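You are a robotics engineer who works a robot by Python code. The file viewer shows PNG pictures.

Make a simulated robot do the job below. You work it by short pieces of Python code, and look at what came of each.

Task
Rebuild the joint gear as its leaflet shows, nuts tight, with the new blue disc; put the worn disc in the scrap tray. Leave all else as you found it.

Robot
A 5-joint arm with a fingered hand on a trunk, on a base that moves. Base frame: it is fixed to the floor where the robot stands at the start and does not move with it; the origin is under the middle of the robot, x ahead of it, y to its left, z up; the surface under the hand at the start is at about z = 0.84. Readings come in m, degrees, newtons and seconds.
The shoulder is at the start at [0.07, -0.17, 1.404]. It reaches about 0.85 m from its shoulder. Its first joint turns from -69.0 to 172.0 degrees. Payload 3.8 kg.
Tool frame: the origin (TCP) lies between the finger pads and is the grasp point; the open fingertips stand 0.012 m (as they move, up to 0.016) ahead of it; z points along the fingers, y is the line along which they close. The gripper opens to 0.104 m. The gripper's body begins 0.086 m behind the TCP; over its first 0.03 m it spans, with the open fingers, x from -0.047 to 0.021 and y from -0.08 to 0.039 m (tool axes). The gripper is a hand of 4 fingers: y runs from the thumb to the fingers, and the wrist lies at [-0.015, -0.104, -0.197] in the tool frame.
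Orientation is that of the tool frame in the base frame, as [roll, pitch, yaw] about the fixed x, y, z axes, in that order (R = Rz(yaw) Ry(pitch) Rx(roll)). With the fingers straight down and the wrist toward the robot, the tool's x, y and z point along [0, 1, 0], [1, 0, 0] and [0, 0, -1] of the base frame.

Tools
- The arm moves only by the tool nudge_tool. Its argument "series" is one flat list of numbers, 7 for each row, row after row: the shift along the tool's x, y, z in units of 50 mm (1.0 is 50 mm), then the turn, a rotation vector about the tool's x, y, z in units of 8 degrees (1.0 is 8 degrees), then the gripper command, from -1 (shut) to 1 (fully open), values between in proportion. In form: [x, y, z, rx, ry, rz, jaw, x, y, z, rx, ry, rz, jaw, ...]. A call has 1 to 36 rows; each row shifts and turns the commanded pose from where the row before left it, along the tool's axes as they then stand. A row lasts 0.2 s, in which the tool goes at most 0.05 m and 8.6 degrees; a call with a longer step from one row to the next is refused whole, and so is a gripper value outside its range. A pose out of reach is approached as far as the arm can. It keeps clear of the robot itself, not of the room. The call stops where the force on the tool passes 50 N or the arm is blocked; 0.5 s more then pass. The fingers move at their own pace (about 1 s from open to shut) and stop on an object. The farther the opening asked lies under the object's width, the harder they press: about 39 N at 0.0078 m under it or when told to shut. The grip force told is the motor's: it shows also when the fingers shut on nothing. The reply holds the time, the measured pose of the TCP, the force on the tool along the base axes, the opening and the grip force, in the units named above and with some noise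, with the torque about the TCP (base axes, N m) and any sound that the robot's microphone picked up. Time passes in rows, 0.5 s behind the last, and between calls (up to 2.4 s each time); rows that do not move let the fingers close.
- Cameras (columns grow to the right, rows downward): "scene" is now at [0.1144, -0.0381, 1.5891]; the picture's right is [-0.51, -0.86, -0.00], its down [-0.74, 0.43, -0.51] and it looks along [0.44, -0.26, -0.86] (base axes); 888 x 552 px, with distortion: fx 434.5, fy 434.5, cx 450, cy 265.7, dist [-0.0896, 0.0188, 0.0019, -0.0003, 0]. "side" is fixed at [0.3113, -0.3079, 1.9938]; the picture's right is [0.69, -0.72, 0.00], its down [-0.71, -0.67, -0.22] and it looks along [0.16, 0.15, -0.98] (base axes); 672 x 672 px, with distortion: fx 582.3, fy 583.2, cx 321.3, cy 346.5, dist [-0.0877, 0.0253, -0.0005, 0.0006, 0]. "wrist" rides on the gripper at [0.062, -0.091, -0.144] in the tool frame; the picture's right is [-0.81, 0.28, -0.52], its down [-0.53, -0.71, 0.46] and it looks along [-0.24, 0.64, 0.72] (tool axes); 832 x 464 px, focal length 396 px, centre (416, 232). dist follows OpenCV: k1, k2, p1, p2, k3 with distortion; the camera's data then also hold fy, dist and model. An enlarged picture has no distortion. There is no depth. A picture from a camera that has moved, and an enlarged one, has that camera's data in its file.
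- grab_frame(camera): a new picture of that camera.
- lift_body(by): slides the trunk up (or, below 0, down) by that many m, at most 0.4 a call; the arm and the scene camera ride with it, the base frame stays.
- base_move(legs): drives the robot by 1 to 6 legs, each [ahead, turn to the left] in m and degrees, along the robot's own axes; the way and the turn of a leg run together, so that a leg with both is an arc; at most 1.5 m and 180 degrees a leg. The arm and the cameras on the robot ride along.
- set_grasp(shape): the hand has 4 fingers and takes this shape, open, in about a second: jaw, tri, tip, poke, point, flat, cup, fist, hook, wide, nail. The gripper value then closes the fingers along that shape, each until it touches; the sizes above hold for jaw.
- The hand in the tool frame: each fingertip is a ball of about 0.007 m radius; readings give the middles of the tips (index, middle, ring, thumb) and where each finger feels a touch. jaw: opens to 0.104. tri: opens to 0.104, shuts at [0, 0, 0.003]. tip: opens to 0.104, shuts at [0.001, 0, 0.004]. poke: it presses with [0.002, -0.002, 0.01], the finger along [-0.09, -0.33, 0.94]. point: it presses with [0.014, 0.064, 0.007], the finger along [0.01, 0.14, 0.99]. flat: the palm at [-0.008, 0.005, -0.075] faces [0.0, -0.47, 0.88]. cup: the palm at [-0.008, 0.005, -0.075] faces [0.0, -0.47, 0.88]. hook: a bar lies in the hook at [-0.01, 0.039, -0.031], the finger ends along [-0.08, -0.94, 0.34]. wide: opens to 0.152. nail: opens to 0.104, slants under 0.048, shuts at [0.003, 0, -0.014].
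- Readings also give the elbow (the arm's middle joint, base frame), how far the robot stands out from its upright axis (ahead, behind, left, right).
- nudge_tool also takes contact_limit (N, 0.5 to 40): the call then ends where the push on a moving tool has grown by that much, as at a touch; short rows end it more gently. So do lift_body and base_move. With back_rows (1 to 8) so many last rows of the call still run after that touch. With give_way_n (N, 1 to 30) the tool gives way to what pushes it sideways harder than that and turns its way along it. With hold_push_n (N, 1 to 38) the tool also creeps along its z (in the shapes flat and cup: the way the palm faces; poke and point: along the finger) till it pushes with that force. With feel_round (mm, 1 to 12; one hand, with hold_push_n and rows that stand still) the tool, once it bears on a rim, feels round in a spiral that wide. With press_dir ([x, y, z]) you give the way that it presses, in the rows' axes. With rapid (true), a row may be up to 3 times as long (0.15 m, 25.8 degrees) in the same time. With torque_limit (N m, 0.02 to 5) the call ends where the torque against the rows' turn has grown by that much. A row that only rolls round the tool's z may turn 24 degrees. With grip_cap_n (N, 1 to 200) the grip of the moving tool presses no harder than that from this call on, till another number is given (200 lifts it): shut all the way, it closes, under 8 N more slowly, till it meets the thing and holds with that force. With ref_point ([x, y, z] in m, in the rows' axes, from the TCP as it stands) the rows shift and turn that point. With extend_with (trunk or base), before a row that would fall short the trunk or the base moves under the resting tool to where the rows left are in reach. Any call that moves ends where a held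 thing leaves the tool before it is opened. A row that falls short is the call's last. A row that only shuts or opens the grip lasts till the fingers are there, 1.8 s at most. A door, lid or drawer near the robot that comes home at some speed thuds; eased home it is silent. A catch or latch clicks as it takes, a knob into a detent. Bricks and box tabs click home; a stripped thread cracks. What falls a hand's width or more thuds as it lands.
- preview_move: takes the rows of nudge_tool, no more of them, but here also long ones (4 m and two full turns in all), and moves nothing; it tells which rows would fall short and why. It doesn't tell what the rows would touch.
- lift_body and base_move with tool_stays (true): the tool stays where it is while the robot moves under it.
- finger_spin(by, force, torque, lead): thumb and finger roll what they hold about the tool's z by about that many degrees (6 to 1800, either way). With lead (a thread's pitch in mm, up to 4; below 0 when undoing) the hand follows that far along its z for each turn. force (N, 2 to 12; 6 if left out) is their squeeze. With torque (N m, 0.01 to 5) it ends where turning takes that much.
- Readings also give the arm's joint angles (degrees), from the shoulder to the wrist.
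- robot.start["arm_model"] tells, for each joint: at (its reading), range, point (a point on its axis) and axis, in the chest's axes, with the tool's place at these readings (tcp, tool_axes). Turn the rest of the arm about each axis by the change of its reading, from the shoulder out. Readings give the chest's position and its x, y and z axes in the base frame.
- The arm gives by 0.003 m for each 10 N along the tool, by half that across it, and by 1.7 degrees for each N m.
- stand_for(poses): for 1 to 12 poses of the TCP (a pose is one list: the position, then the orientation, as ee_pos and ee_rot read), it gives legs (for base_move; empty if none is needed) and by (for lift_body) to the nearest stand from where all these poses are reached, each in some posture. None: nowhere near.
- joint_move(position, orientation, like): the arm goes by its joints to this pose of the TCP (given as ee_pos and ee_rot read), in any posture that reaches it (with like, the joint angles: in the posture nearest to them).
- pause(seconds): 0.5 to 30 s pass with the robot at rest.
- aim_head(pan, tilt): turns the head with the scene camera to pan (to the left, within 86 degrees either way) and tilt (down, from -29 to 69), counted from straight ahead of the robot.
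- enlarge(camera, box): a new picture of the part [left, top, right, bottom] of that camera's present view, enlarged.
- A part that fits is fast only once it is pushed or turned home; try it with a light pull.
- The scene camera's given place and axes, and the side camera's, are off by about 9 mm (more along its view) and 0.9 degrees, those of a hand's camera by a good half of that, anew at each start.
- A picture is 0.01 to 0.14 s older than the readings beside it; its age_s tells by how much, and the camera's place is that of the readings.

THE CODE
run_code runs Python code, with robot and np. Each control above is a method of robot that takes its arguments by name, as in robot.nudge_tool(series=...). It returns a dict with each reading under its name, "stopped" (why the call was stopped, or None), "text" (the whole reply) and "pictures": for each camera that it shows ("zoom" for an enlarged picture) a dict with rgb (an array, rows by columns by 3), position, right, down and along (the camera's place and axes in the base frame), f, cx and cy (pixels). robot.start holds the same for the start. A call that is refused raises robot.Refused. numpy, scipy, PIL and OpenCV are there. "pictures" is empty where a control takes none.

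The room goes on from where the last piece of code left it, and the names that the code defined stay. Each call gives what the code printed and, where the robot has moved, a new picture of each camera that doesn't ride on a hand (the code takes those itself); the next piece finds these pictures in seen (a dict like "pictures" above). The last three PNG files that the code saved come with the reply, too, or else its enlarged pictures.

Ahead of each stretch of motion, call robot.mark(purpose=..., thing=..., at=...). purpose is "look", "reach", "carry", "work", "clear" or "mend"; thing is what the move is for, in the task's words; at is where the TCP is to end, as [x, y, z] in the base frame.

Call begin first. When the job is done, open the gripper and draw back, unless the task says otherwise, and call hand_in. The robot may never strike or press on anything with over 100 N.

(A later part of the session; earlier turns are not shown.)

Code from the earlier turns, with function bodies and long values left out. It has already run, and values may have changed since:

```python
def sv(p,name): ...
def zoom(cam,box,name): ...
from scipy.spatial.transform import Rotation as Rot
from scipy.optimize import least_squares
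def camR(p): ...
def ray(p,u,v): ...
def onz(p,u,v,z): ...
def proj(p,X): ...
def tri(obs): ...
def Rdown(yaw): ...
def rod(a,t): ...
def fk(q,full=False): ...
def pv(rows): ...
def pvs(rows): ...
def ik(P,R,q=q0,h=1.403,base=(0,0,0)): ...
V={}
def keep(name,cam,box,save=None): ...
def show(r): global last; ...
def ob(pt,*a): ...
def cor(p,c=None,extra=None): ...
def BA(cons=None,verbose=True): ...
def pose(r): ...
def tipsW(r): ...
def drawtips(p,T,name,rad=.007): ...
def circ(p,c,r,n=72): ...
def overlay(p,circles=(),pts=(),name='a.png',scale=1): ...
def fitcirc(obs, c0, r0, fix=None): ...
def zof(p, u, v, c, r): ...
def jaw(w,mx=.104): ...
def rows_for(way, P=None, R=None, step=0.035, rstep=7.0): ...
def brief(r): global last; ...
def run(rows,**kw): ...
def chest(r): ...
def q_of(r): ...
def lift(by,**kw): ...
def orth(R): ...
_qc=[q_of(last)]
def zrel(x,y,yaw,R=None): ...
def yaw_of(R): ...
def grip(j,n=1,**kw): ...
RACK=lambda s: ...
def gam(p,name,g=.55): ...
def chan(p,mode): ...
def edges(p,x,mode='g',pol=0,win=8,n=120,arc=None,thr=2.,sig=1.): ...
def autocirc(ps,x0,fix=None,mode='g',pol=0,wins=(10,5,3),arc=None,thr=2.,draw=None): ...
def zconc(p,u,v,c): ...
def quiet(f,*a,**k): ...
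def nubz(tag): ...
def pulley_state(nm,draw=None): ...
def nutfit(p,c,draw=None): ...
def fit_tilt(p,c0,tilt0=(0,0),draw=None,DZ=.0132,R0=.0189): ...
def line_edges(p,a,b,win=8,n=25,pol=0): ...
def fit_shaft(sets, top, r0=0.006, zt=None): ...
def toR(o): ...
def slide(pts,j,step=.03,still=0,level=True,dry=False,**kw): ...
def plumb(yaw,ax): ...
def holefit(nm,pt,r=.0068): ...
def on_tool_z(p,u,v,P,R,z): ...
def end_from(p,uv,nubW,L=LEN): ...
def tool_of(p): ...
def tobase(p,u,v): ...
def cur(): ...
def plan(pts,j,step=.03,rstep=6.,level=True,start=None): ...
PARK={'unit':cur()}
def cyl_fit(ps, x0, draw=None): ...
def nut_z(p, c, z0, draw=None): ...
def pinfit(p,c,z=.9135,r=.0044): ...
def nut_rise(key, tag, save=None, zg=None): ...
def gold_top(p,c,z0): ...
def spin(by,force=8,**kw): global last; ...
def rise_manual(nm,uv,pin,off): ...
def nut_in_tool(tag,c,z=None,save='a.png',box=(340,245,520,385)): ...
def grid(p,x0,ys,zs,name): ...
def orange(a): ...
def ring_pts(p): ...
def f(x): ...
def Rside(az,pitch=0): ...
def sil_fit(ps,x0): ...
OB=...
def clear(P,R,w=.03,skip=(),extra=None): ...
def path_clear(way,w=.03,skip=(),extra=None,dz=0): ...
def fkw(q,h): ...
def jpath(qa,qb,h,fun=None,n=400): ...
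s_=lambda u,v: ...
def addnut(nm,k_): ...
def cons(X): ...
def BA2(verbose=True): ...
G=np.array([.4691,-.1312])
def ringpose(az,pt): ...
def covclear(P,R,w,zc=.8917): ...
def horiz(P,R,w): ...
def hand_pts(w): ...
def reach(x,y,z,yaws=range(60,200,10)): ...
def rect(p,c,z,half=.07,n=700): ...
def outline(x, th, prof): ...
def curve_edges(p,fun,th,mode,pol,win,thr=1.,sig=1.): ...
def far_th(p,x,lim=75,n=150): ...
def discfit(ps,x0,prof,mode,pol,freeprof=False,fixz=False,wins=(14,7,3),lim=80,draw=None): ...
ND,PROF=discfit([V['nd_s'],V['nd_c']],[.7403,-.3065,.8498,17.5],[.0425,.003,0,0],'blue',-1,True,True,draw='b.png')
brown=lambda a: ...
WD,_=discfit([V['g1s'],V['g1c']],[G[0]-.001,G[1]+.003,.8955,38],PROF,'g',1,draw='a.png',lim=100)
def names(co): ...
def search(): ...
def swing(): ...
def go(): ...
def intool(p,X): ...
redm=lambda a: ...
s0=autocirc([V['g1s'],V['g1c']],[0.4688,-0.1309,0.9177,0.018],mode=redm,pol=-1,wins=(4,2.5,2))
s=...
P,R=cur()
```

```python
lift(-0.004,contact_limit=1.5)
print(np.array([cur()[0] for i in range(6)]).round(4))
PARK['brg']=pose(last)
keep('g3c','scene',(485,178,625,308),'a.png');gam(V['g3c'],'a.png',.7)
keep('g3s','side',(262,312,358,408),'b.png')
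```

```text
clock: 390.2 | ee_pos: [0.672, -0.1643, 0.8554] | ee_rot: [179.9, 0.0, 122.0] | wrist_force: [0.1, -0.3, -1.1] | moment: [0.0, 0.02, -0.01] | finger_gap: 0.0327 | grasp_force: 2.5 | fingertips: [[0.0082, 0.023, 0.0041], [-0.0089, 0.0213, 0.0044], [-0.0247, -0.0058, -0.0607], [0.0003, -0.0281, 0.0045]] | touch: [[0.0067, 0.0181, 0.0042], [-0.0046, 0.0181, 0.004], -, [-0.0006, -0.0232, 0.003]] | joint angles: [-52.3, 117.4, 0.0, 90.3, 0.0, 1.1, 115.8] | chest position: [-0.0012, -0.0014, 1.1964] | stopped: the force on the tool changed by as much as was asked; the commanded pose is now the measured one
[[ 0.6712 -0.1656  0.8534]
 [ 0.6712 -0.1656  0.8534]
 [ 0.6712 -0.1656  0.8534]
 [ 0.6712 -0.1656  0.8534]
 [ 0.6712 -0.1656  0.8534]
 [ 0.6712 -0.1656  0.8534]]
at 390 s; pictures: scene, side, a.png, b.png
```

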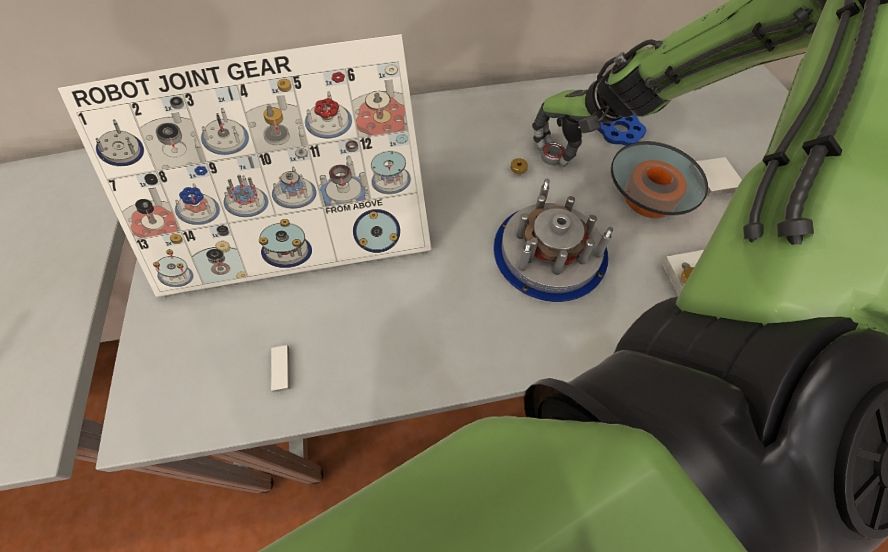

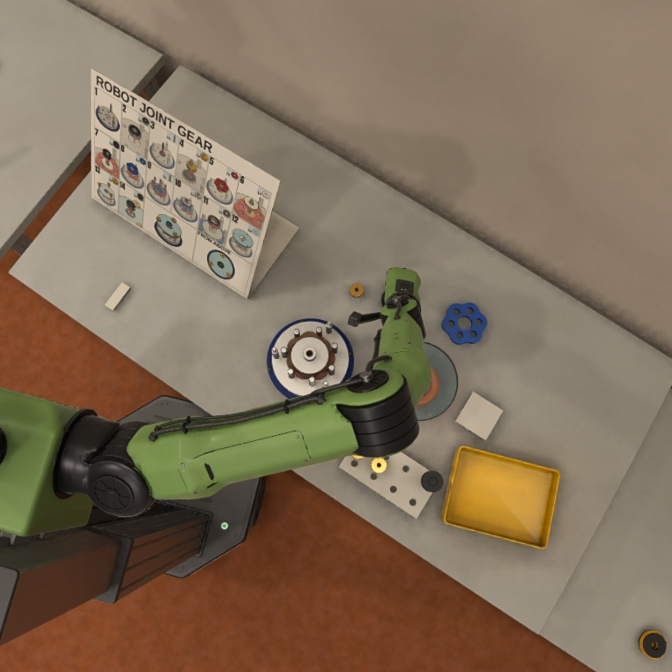

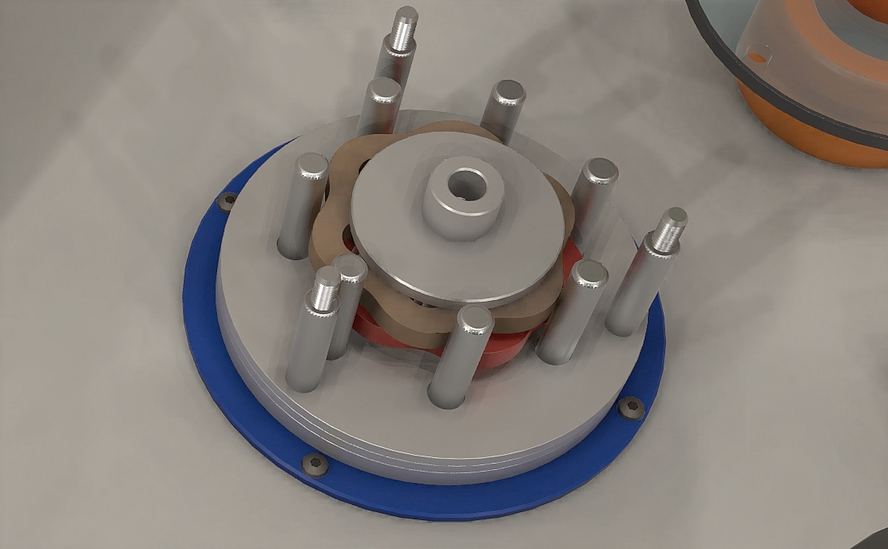

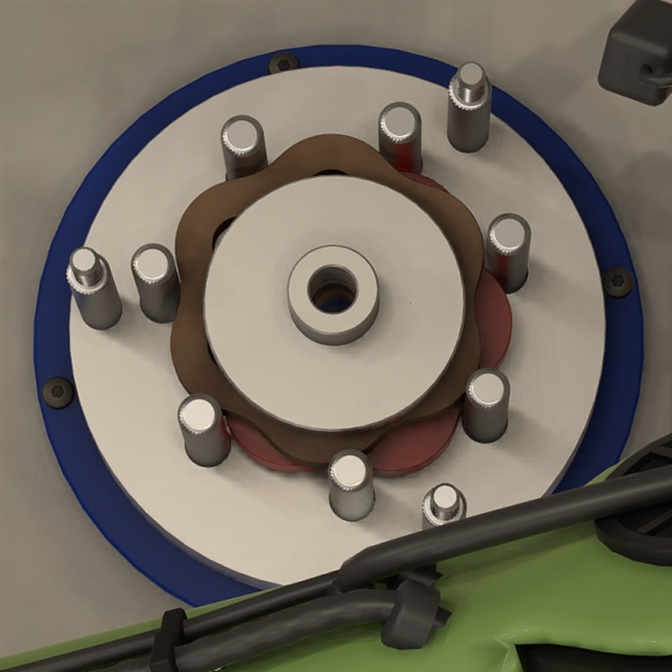

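```python
STUD={'A':np.array([0.5349,-0.1197]),'B':np.array([0.4263,-0.0797]),'C':np.array([0.446,-0.1939])}
OB['gear']=('c',np.array(G[:2]),0.056,0.9145);OB['plate']=('c',np.array(G[:2]),0.077,0.868)
for k_,v_ in STUD.items(): OB['stud'+k_]=('c',v_,0.006,0.928)
OB['brg']=('c',np.array([0.671,-0.164]),0.0215,0.857)
HUB=autocirc([V['g3s'],V['g3c'],V['g2c']],[0.4682,-0.1316,0.914,0.0122],pol=-1,wins=(6,4,2.5),draw='a.png')
FL=autocirc([V['g3s'],V['g3c'],V['g2c']],[0.4682,-0.1316,0.9014,0.0358],pol=-1,wins=(6,4,2.5))
autocirc([V['g3s']],HUB,fix={2:.914},pol=-1,wins=(4,2.5));autocirc([V['g3s']],FL,fix={2:.9014},pol=-1,wins=(4,2.5));autocirc([V['g1s']],FL,fix={2:.9014},pol=-1,wins=(4,2.5))
discfit([V['g3s']],WD,PROF,'g',1,fixz=True,lim=100,wins=(5,3));discfit([V['g1s']],WD,PROF,'g',1,fixz=True,lim=100,wins=(5,3))
P,R=cur();h=last['chest position'][2]
rows,way=plan([(HUB[0],HUB[1],122)],jaw(.036),step=.02,start=(P+[0,0,1.355-h],R));print(path_clear(way,.045),np.round(way[-1][0],4))
```

```text
circ [ 0.4672 -0.1317  0.9185  0.0122] inliers 159 / 322
   circ [ 0.4674 -0.1317  0.9023  0.0357] inliers 183 / 355
   circ [ 0.4681 -0.1313  0.914   0.0119] inliers 113 / 119
   circ [ 0.4677 -0.1317  0.9014  0.0355] inliers 79 / 117
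   circ [ 0.4688 -0.1315  0.9014  0.0355] inliers 85 / 117
   disc [ 0.4684 -0.1284  0.8951 41.5345]  inl 83 / 108
   disc [ 0.4685 -0.1284  0.8951 41.5232]  inl 88 / 119
{'gear': 0.01, 'studA': 0.002, 'studC': 0.026} [ 0.4672 -0.1317  0.9351]
at 390 s; pictures: a.png
```

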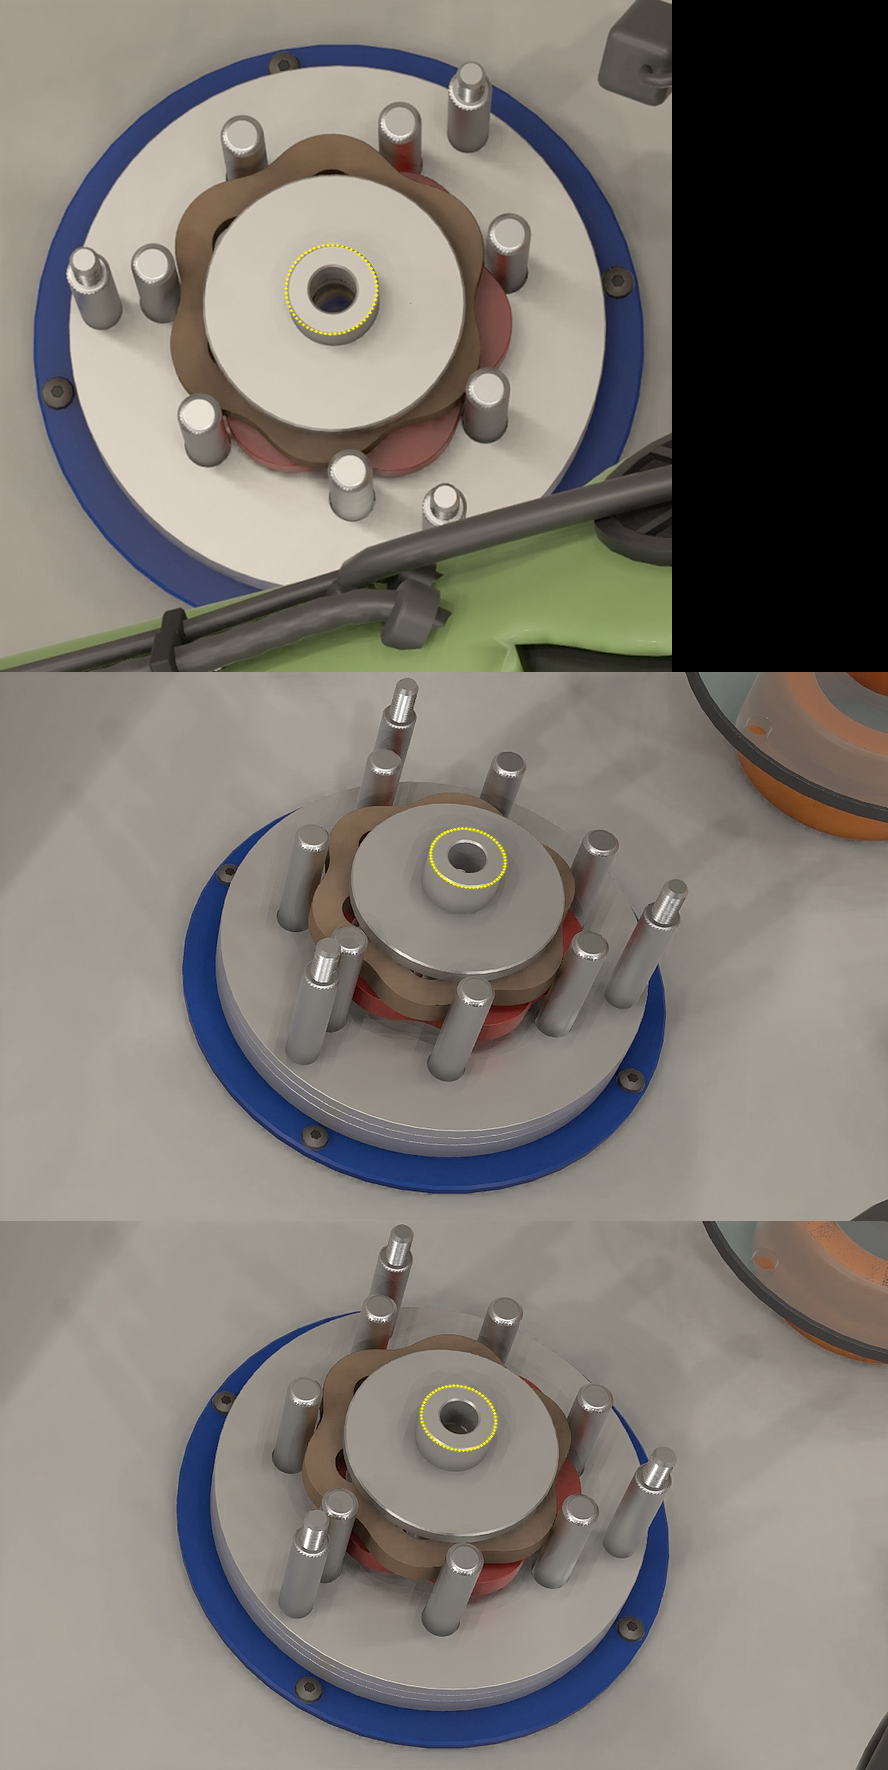

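```python
robot.mark(purpose='clear',thing='top bearing',at=[0.672,-0.165,1.02])
grip(jaw(.052),1)
keep('b8w','wrist',(250,150,650,430),'b.png')
lift(1.366-last['chest position'][2])
robot.mark(purpose='reach',thing='carrier',at=[0.4677,-0.1317,0.912])
P,R=cur()
slide([(0.4677+.0004,-0.1317+.0003,122)],jaw(.036),step=.04)
keep('h1w','wrist',(250,150,650,430))
def fitw(tag,x0,pol=-1,mode='g',wins=(12,6,3),draw=None,arc=None,fixr=True):
    p=V[tag];s=autocirc([p],x0,fix={3:x0[3]} if fixr else {2:x0[2]},mode=mode,pol=pol,wins=wins,draw=draw,arc=arc);t=intool(p,s);print('   in tool',t);return s,t
fitw('h1w',[0.4677,-0.1317,0.9014,0.0355],pol=0,draw='a.png');
```

```text
clock: 391.6 | ee_pos: [0.6718, -0.1642, 0.8558] | ee_rot: [179.9, 0.0, 122.0] | wrist_force: [-0.5, 0.2, -0.1] | mean force: [0.17, -0.2, -0.46] | moment: [0.01, 0.03, -0.02] | finger_gap: 0.0512 | grasp_force: 0.0 | fingertips: [[0.0092, 0.0334, 0.004], [-0.0088, 0.033, 0.0044], [-0.0252, -0.007, -0.0564], [0.0, -0.0338, 0.0027]] | joint angles: [-52.3, 117.4, 0.0, 90.3, 0.0, 1.1, 115.8] | joints allow a turn about the tool's z of: [0.0, 0.0] | chest position: [-0.0016, -0.0014, 1.1964]
clock: 394.1 | ee_pos: [0.6711, -0.1635, 1.0239] | ee_rot: [179.9, -0.1, 122.0] | wrist_force: [-0.1, 0.9, -0.6] | moment: [0.01, 0.01, 0.02] | finger_gap: 0.0513 | grasp_force: 0.1 | fingertips: [[0.0092, 0.0334, 0.004], [-0.0088, 0.033, 0.0044], [-0.0252, -0.007, -0.0564], [0.0, -0.0338, 0.0027]] | joint angles: [-52.3, 117.3, 0.0, 90.4, 0.0, 1.0, 115.7] | chest position: [-0.0002, -0.0014, 1.3661]
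clock: 396.1 | ee_pos: [0.468, -0.1315, 0.9491] | ee_rot: [179.8, 0.0, 122.0] | wrist_force: [0.3, 0.1, 0.2] | moment: [0.0, -0.03, 0.03] | finger_gap: 0.037 | grasp_force: 0.0 | fingertips: [[0.0091, 0.0253, 0.0047], [-0.0092, 0.0248, 0.0045], [-0.0252, -0.007, -0.0564], [-0.0005, -0.0261, 0.0025]] | joint angles: [-52.8, 89.4, 0.0, 126.1, 0.0, -34.9, 87.8] | joints allow a turn about the tool's z of: [0.0, 0.0] | chest position: [0.0008, -0.0, 1.3679]
   aim [ 0.4681 -0.1314  0.9468] miss mm [-0.1 -0.1  2.3] deg [ 0.11 -0.17 -0.  ]
   circ [ 0.4693 -0.1313  0.9033  0.0355] inliers 94 / 104
   in tool [ 0.0007 -0.0005  0.0448]
at 396 s; pictures: scene, side, b.png, a.png
```

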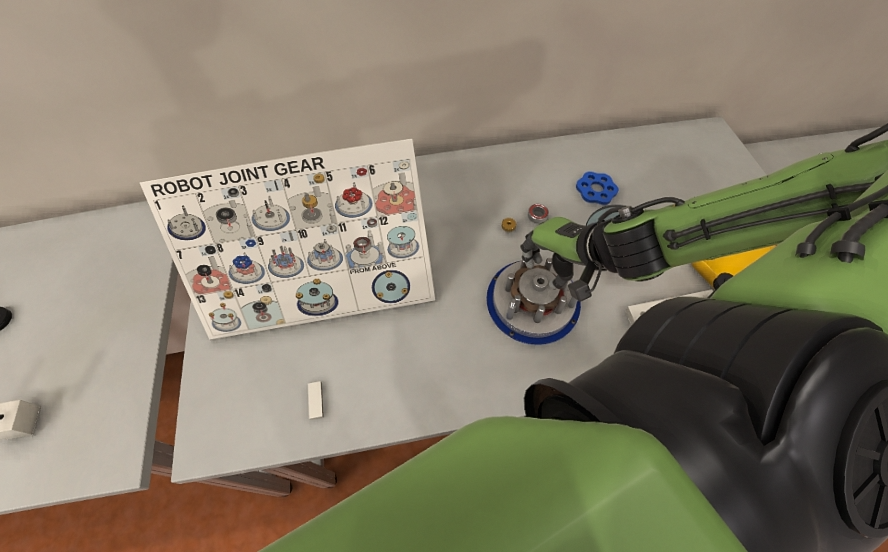

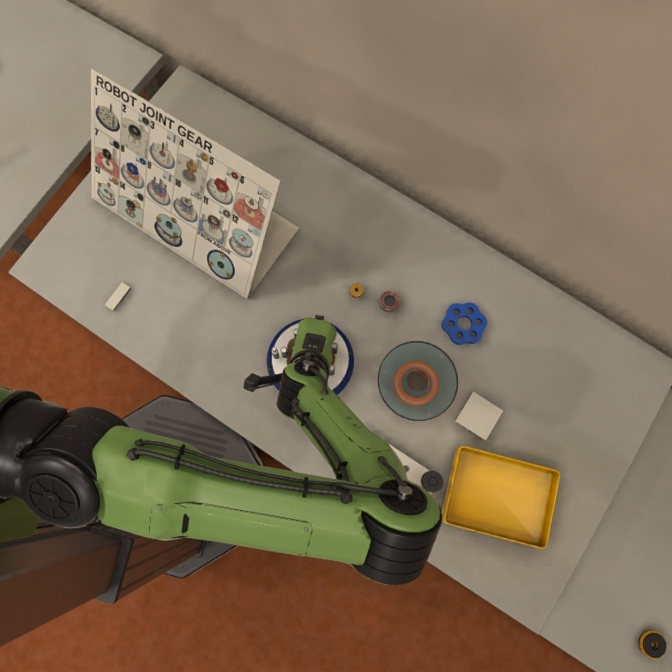

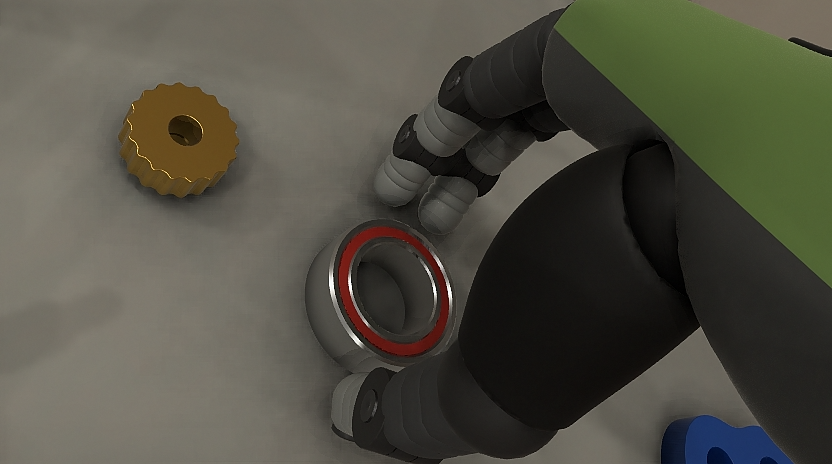

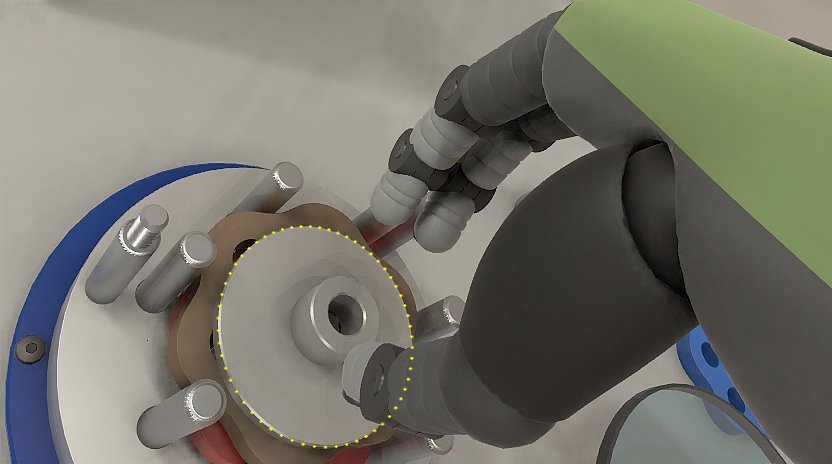

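```python
def tweak(dx,dy,dyaw=0,j=-1,**kw):
    # small shift in the base plane (and a turn about the vertical) along the arm's surface, from the commanded pose
    P,R=pose(last);R2=Rot.from_euler('z',dyaw,degrees=True).as_matrix()@R
    _qc[0]=q_of(last);z0=zrel(P[0],P[1],0,R);dz=zrel(P[0]+dx,P[1]+dy,0,R2)-z0
    rows=rows_for([(P+[dx,dy,dz],R2,j)],P,R);print('   tweak dz mm',round(dz*1000,2));run(rows,**kw);return dz
def tw_tool(tx,ty,dyaw=0,j=-1,**kw):
    R=pose(last)[1];d=R@np.array([tx,ty,0]);return tweak(d[0],d[1],dyaw,j,**kw)
dz=tw_tool(0,.0015,j=jaw(.036))
lift(-0.0315-dz,contact_limit=3)
keep('h2w','wrist',(250,150,650,430))
P,R=cur();fitw('h2w',np.r_[P+R@[.0007,-.002,.013],.0355],pol=0)
grip(-1,2,grip_cap_n=3.5)
keep('h3w','wrist',(250,150,650,430))
P,R=cur();fitw('h3w',np.r_[P+R@[.0007,-.002,.013],.0355],pol=0,draw='a.png');
```

```text
tweak dz mm 1.19
clock: 396.9 | ee_pos: [0.4691, -0.1301, 0.9501] | ee_rot: [179.9, 0.0, 122.0] | wrist_force: [-0.6, -0.7, -0.9] | moment: [-0.01, 0.0, 0.02] | finger_gap: 0.037 | grasp_force: 0.1 | fingertips: [[0.0091, 0.0253, 0.0047], [-0.0092, 0.0248, 0.0045], [-0.0252, -0.007, -0.0564], [-0.0005, -0.0261, 0.0025]] | joint angles: [-52.9, 90.4, 0.0, 126.2, 0.0, -34.9, 88.8] | joints allow a turn about the tool's z of: [0.0, 0.0] | chest position: [0.0002, -0.0005, 1.3656]
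clock: 399.4 | ee_pos: [0.4695, -0.1298, 0.9184] | ee_rot: [179.9, -0.1, 122.1] | wrist_force: [0.5, 0.4, -0.3] | moment: [-0.02, 0.0, 0.0] | finger_gap: 0.037 | grasp_force: 0.1 | fingertips: [[0.0091, 0.0253, 0.0047], [-0.0092, 0.0248, 0.0045], [-0.0252, -0.007, -0.0564], [-0.0005, -0.0261, 0.0025]] | joint angles: [-52.9, 90.2, 0.0, 126.0, 0.0, -34.7, 88.6] | chest position: [-0.0005, -0.0007, 1.336]
   circ [ 0.4664 -0.1311  0.9037  0.0355] inliers 75 / 86
   in tool [ 0.0007 -0.0031  0.0134]
clock: 401.1 | ee_pos: [0.4695, -0.1298, 0.9183] | ee_rot: [179.9, -0.1, 122.1] | wrist_force: [0.2, -0.6, 1.2] | mean force: [0.09, 0.0, 0.05] | moment: [-0.03, 0.02, -0.01] | finger_gap: 0.0167 | grasp_force: 2.8 | fingertips: [[0.0076, 0.0098, 0.0034], [-0.0082, 0.0112, 0.0043], [-0.0253, -0.0073, -0.0571], [0.0, -0.0219, 0.0034]] | touch: [[0.007, 0.0074, 0.0044], [-0.0057, 0.0069, 0.0036], -, [0.0005, -0.0154, 0.0023]] | joint angles: [-52.9, 90.2, 0.0, 126.0, 0.0, -34.6, 88.5] | joints allow a turn about the tool's z of: [0.0, 0.0] | chest position: [-0.0004, -0.0007, 1.336]
   circ [ 0.4652 -0.1315  0.9039  0.0355] inliers 76 / 91
   in tool [ 0.001  -0.0043  0.0131]
at 401 s; pictures: scene, side, a.png
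```

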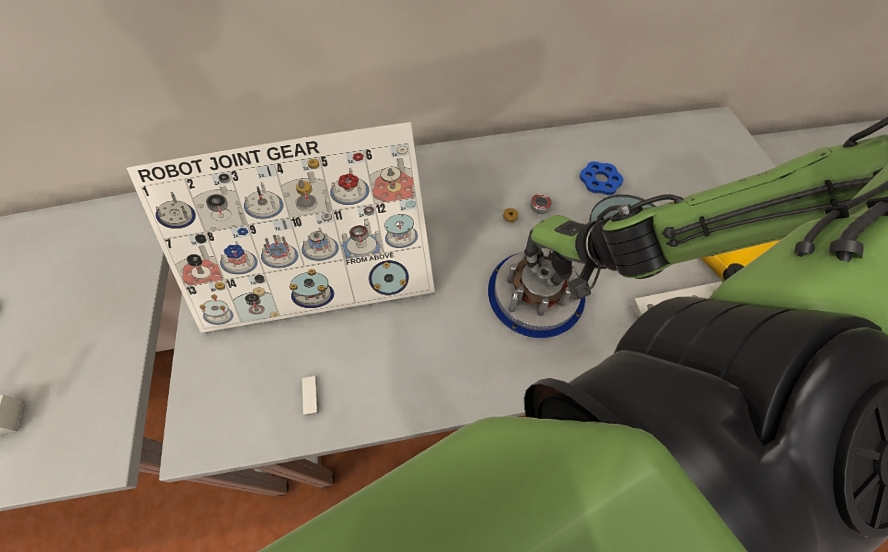

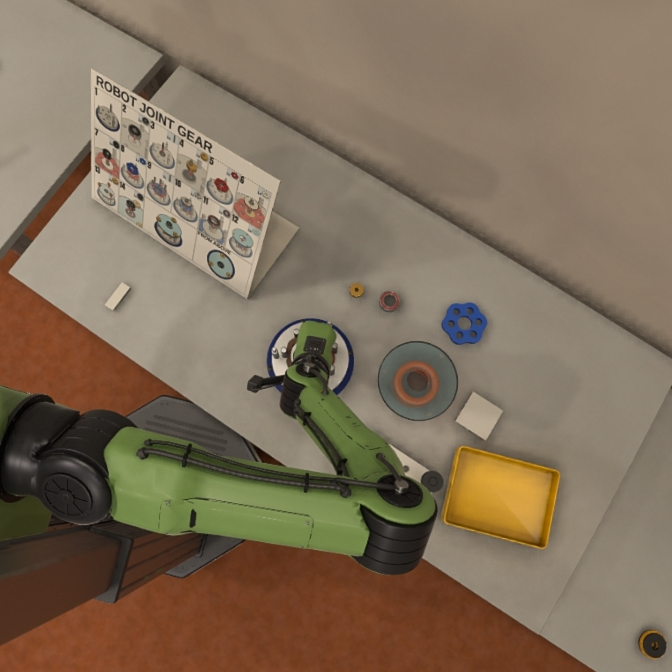

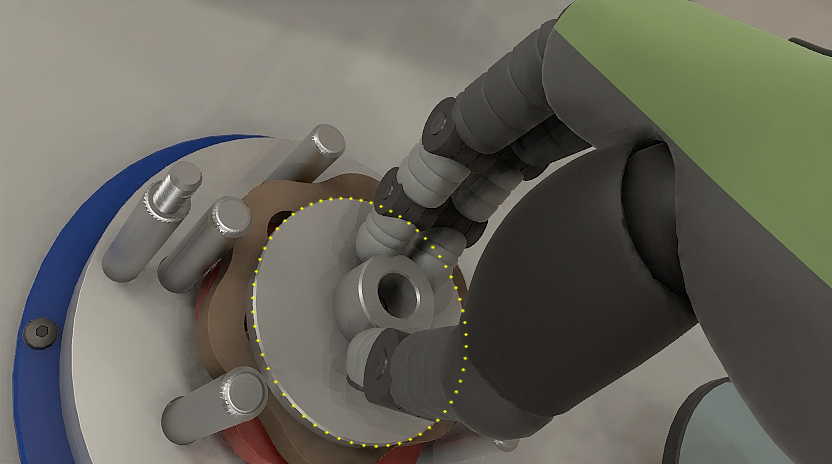

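```python
def mkLM():
    p=V['g1s'];q=cor(p);L={}
    L['flange']=dict(x=autocirc([p],[G[0],G[1],.845,.088],fix={2:.845},mode='blue',pol=-1,wins=(10,5,3)),mode='blue',pol=-1)
    L['plate']=dict(x=autocirc([p],[G[0],G[1],.867,.076],fix={2:.867},mode='g',pol=-1,wins=(8,4,2.5),arc=(-60,110)),mode='g',pol=-1)
    for i,(u,v) in enumerate([(284,65),(618,282),(395,615),(57,392)]):
        X=onz(q,u,v,.846);L[f's{i}']=dict(x=autocirc([p],[*X,.0045],fix={2:.846},mode='blue',pol=1,wins=(5,3,2)),mode='blue',pol=1)
    for k,(u,v) in zip('ABC',[(471,75),(85,262),(446,498)]):
        X=onz(q,u,v,.9275);L[k]=dict(x=np.r_[X,.003])
    for i,(u,v) in enumerate([(400,121),(242,134),(153,263),(200,414),(349,469),(487,388),(509,232)]):
        X=onz(q,u,v,.913);L[f'p{i}']=dict(x=np.r_[X,.0056])
    return L
LM=mkLM()
for k_,v_ in LM.items(): print(k_,v_['x'].round(4),round(np.hypot(*(v_['x'][:2]-G[:2])),4),round(np.degrees(np.arctan2(*(v_['x'][:2]-G[:2])[::-1])),1))
keep('h3wb','wrist',(180,200,500,464));overlay(V['h3wb'],[(v['x'][:3],v['x'][3]) for v in LM.values()],name='a.png',scale=1.5)
overlay(V['g3c'],[(v['x'][:3],v['x'][3]) for v in LM.values()],name='b.png',scale=1.5)
overlay(V['g1s'],[(v['x'][:3],v['x'][3]) for v in LM.values()],name='c.png',scale=1.5)
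```

```text
circ [ 0.4687 -0.131   0.845   0.0875] inliers 117 / 118
   circ [ 0.4685 -0.1314  0.867   0.0755] inliers 113 / 116
   circ [ 0.5158 -0.0641  0.846   0.0047] inliers 67 / 70
   circ [ 0.5357 -0.178   0.846   0.0047] inliers 97 / 99
   circ [ 0.4217 -0.1979  0.846   0.0047] inliers 114 / 120
   circ [ 0.4019 -0.0838  0.846   0.0047] inliers 105 / 120
flange [ 0.4687 -0.131   0.845   0.0875] 0.0004 157.8
plate [ 0.4685 -0.1314  0.867   0.0755] 0.0007 -163.3
s0 [ 0.5158 -0.0641  0.846   0.0047] 0.0817 55.2
s1 [ 0.5357 -0.178   0.846   0.0047] 0.0814 -35.1
s2 [ 0.4217 -0.1979  0.846   0.0047] 0.0818 -125.4
s3 [ 0.4019 -0.0838  0.846   0.0047] 0.0822 144.8
A [ 0.5347 -0.1198  0.9275  0.003 ] 0.0666 9.9
B [ 0.4261 -0.0803  0.9275  0.003 ] 0.0666 130.2
C [ 0.446  -0.1942  0.9275  0.003 ] 0.0671 -110.1
p0 [ 0.5149 -0.112   0.913   0.0056] 0.0497 22.7
p1 [ 0.4826 -0.0832  0.913   0.0056] 0.0498 74.3
p2 [ 0.4401 -0.0908  0.913   0.0056] 0.0498 125.7
p3 [ 0.419  -0.129   0.913   0.0056] 0.0502 177.5
p4 [ 0.4357 -0.1684  0.913   0.0056] 0.05 -132.0
p5 [ 0.4772 -0.1801  0.913   0.0056] 0.0495 -80.6
p6 [ 0.5127 -0.1549  0.913   0.0056] 0.0496 -28.6
at 401 s; pictures: a.png, b.png, c.png
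```

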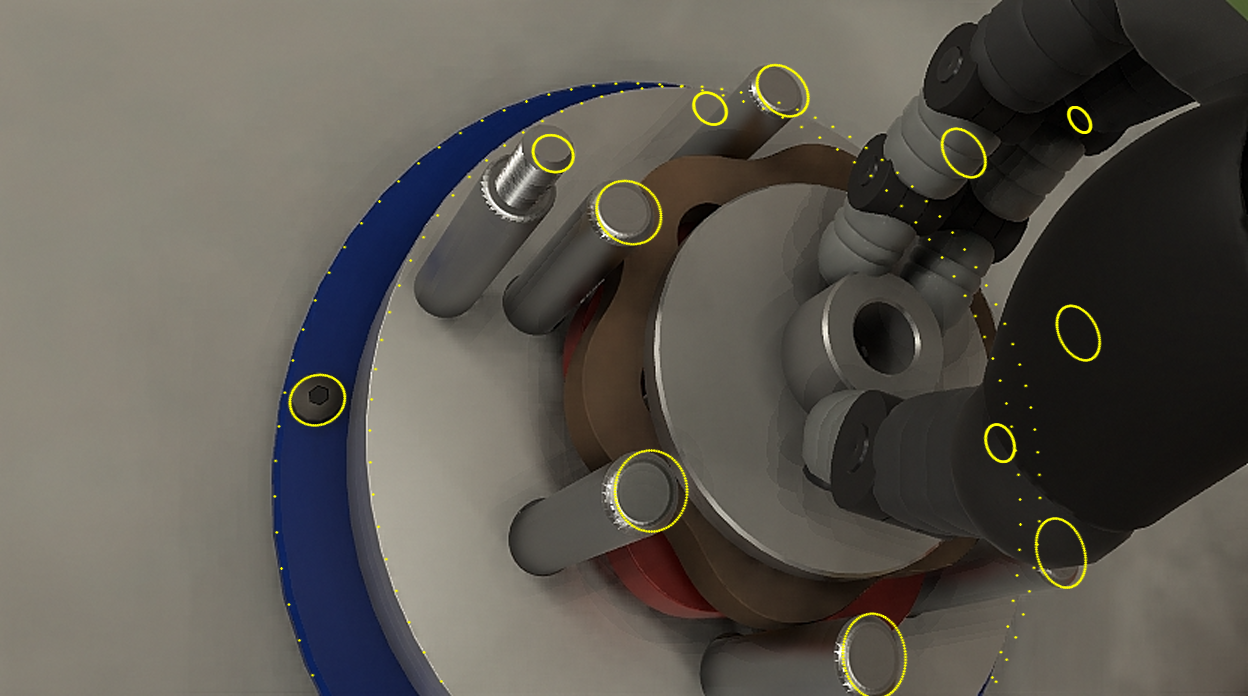

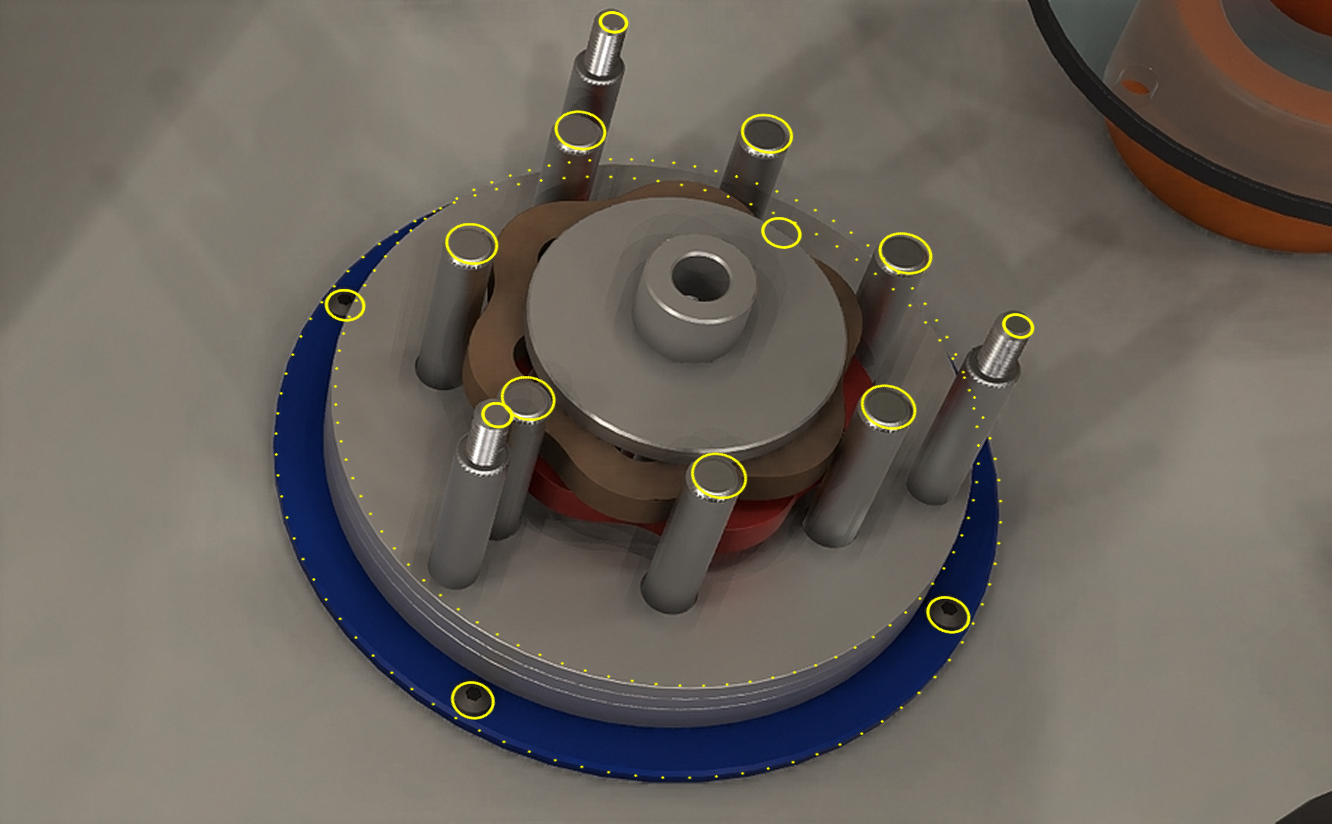

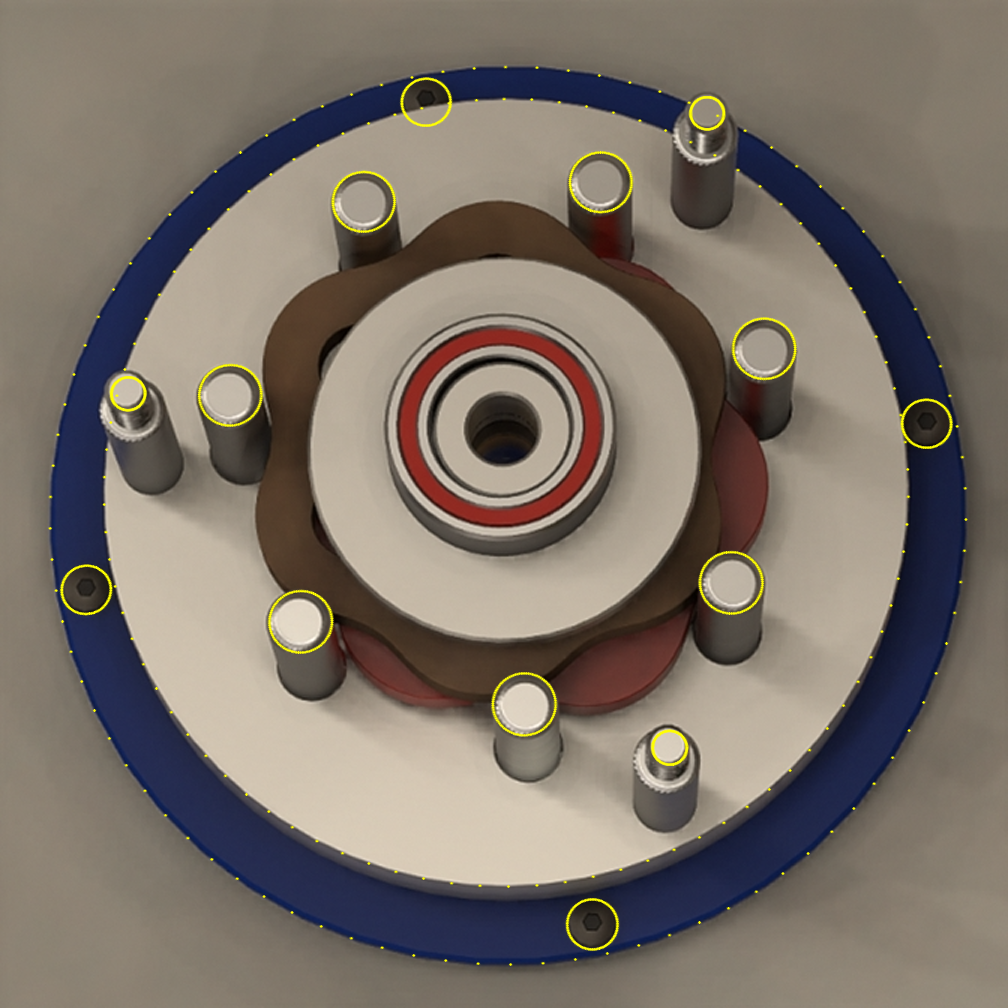

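```python
G=np.array([0.4687,-0.1312]) if len(G)==2 else np.r_[0.4687,-0.1312,G[2:]]
def shifted(p,t):
    q=dict(p);q['position']=np.array(p['position'])+t;return q
def anchor_c(p,extra=(),wins=(12,6,3),use=('flange','plate','s3','s2'),pins=('p1','p2','p3','p4','B'),verbose=True):
    t=np.zeros(3);cs=[(LM[k]['x'],LM[k]['mode'],LM[k]['pol'],120 if k in('flange','plate') else 30) for k in use]+list(extra)
    for wi,w in enumerate(wins):
        ps=shifted(p,t);q=cor(ps);O=[];D=[];X=[];idx=[]
        for i,(x,m,pol,n) in enumerate(cs):
            for u,v in edges(ps,x,m,pol,w,n=n,thr=1.5):
                o,d=ray(q,u,v);O.append(o);D.append(d);X.append(x);idx.append(i)
        O,D,X,idx=map(np.array,(O,D,X,idx))
        def f(y):
            Q=O+y+D*((X[:,2]-O[:,2]-y[2])/D[:,2])[:,None];return np.r_[(np.linalg.norm(Q[:,:2]-X[:,:2],axis=1)-X[:,3])*1000,(t+y)*100]
        s=least_squares(f,np.zeros(3),x_scale=.001,loss='cauchy',f_scale=.03*w+.03);t=t+s.x
    if verbose: print('   t mm',(t*1000).round(2),[(int((np.abs(s.fun[:-3][idx==i])<.2).sum()),int((idx==i).sum()),round(float(np.median(s.fun[:-3][idx==i])),2) if (idx==i).any() else None) for i in range(len(cs))])
    return shifted(p,t)
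for tag in ('h1w','h2w'):
    V[tag+'A']=anchor_c(V[tag],extra=[(np.array([0.4677,-0.1317,0.9014,0.0355]),'g',0,120)]);print(tool_of(V[tag+'A'])[0])
    anchor_c(V[tag])
overlay(V['h1wA'],[(v['x'][:3],v['x'][3]) for v in LM.values()]+[([0.4677,-0.1317,0.9014],0.0355)],name='a.png',scale=2)
overlay(V['h2wA'],[(v['x'][:3],v['x'][3]) for v in LM.values()]+[([0.4677,-0.1317,0.9014],0.0355)],name='b.png',scale=2)
```

```text
t mm [-2.31 -0.2  -0.97] [(25, 38, -0.13), (13, 39, 0.09), (23, 30, 0.03), (0, 0, None), (49, 107, 0.21)]
[ 0.4677 -0.1318  0.9472]
   t mm [-2.78 -0.57  1.03] [(35, 40, 0.0), (17, 39, 0.11), (22, 30, 0.06), (0, 0, None)]
   t mm [ 0.45 -0.37 -0.78] [(27, 37, -0.07), (20, 39, 0.05), (13, 30, 0.01), (0, 0, None), (38, 90, 0.26)]
[ 0.4698 -0.1304  0.9163]
   t mm [ 0.15 -0.48 -0.48] [(35, 38, -0.02), (13, 38, 0.17), (23, 30, 0.08), (0, 0, None)]
at 401 s; pictures: a.png, b.png
```

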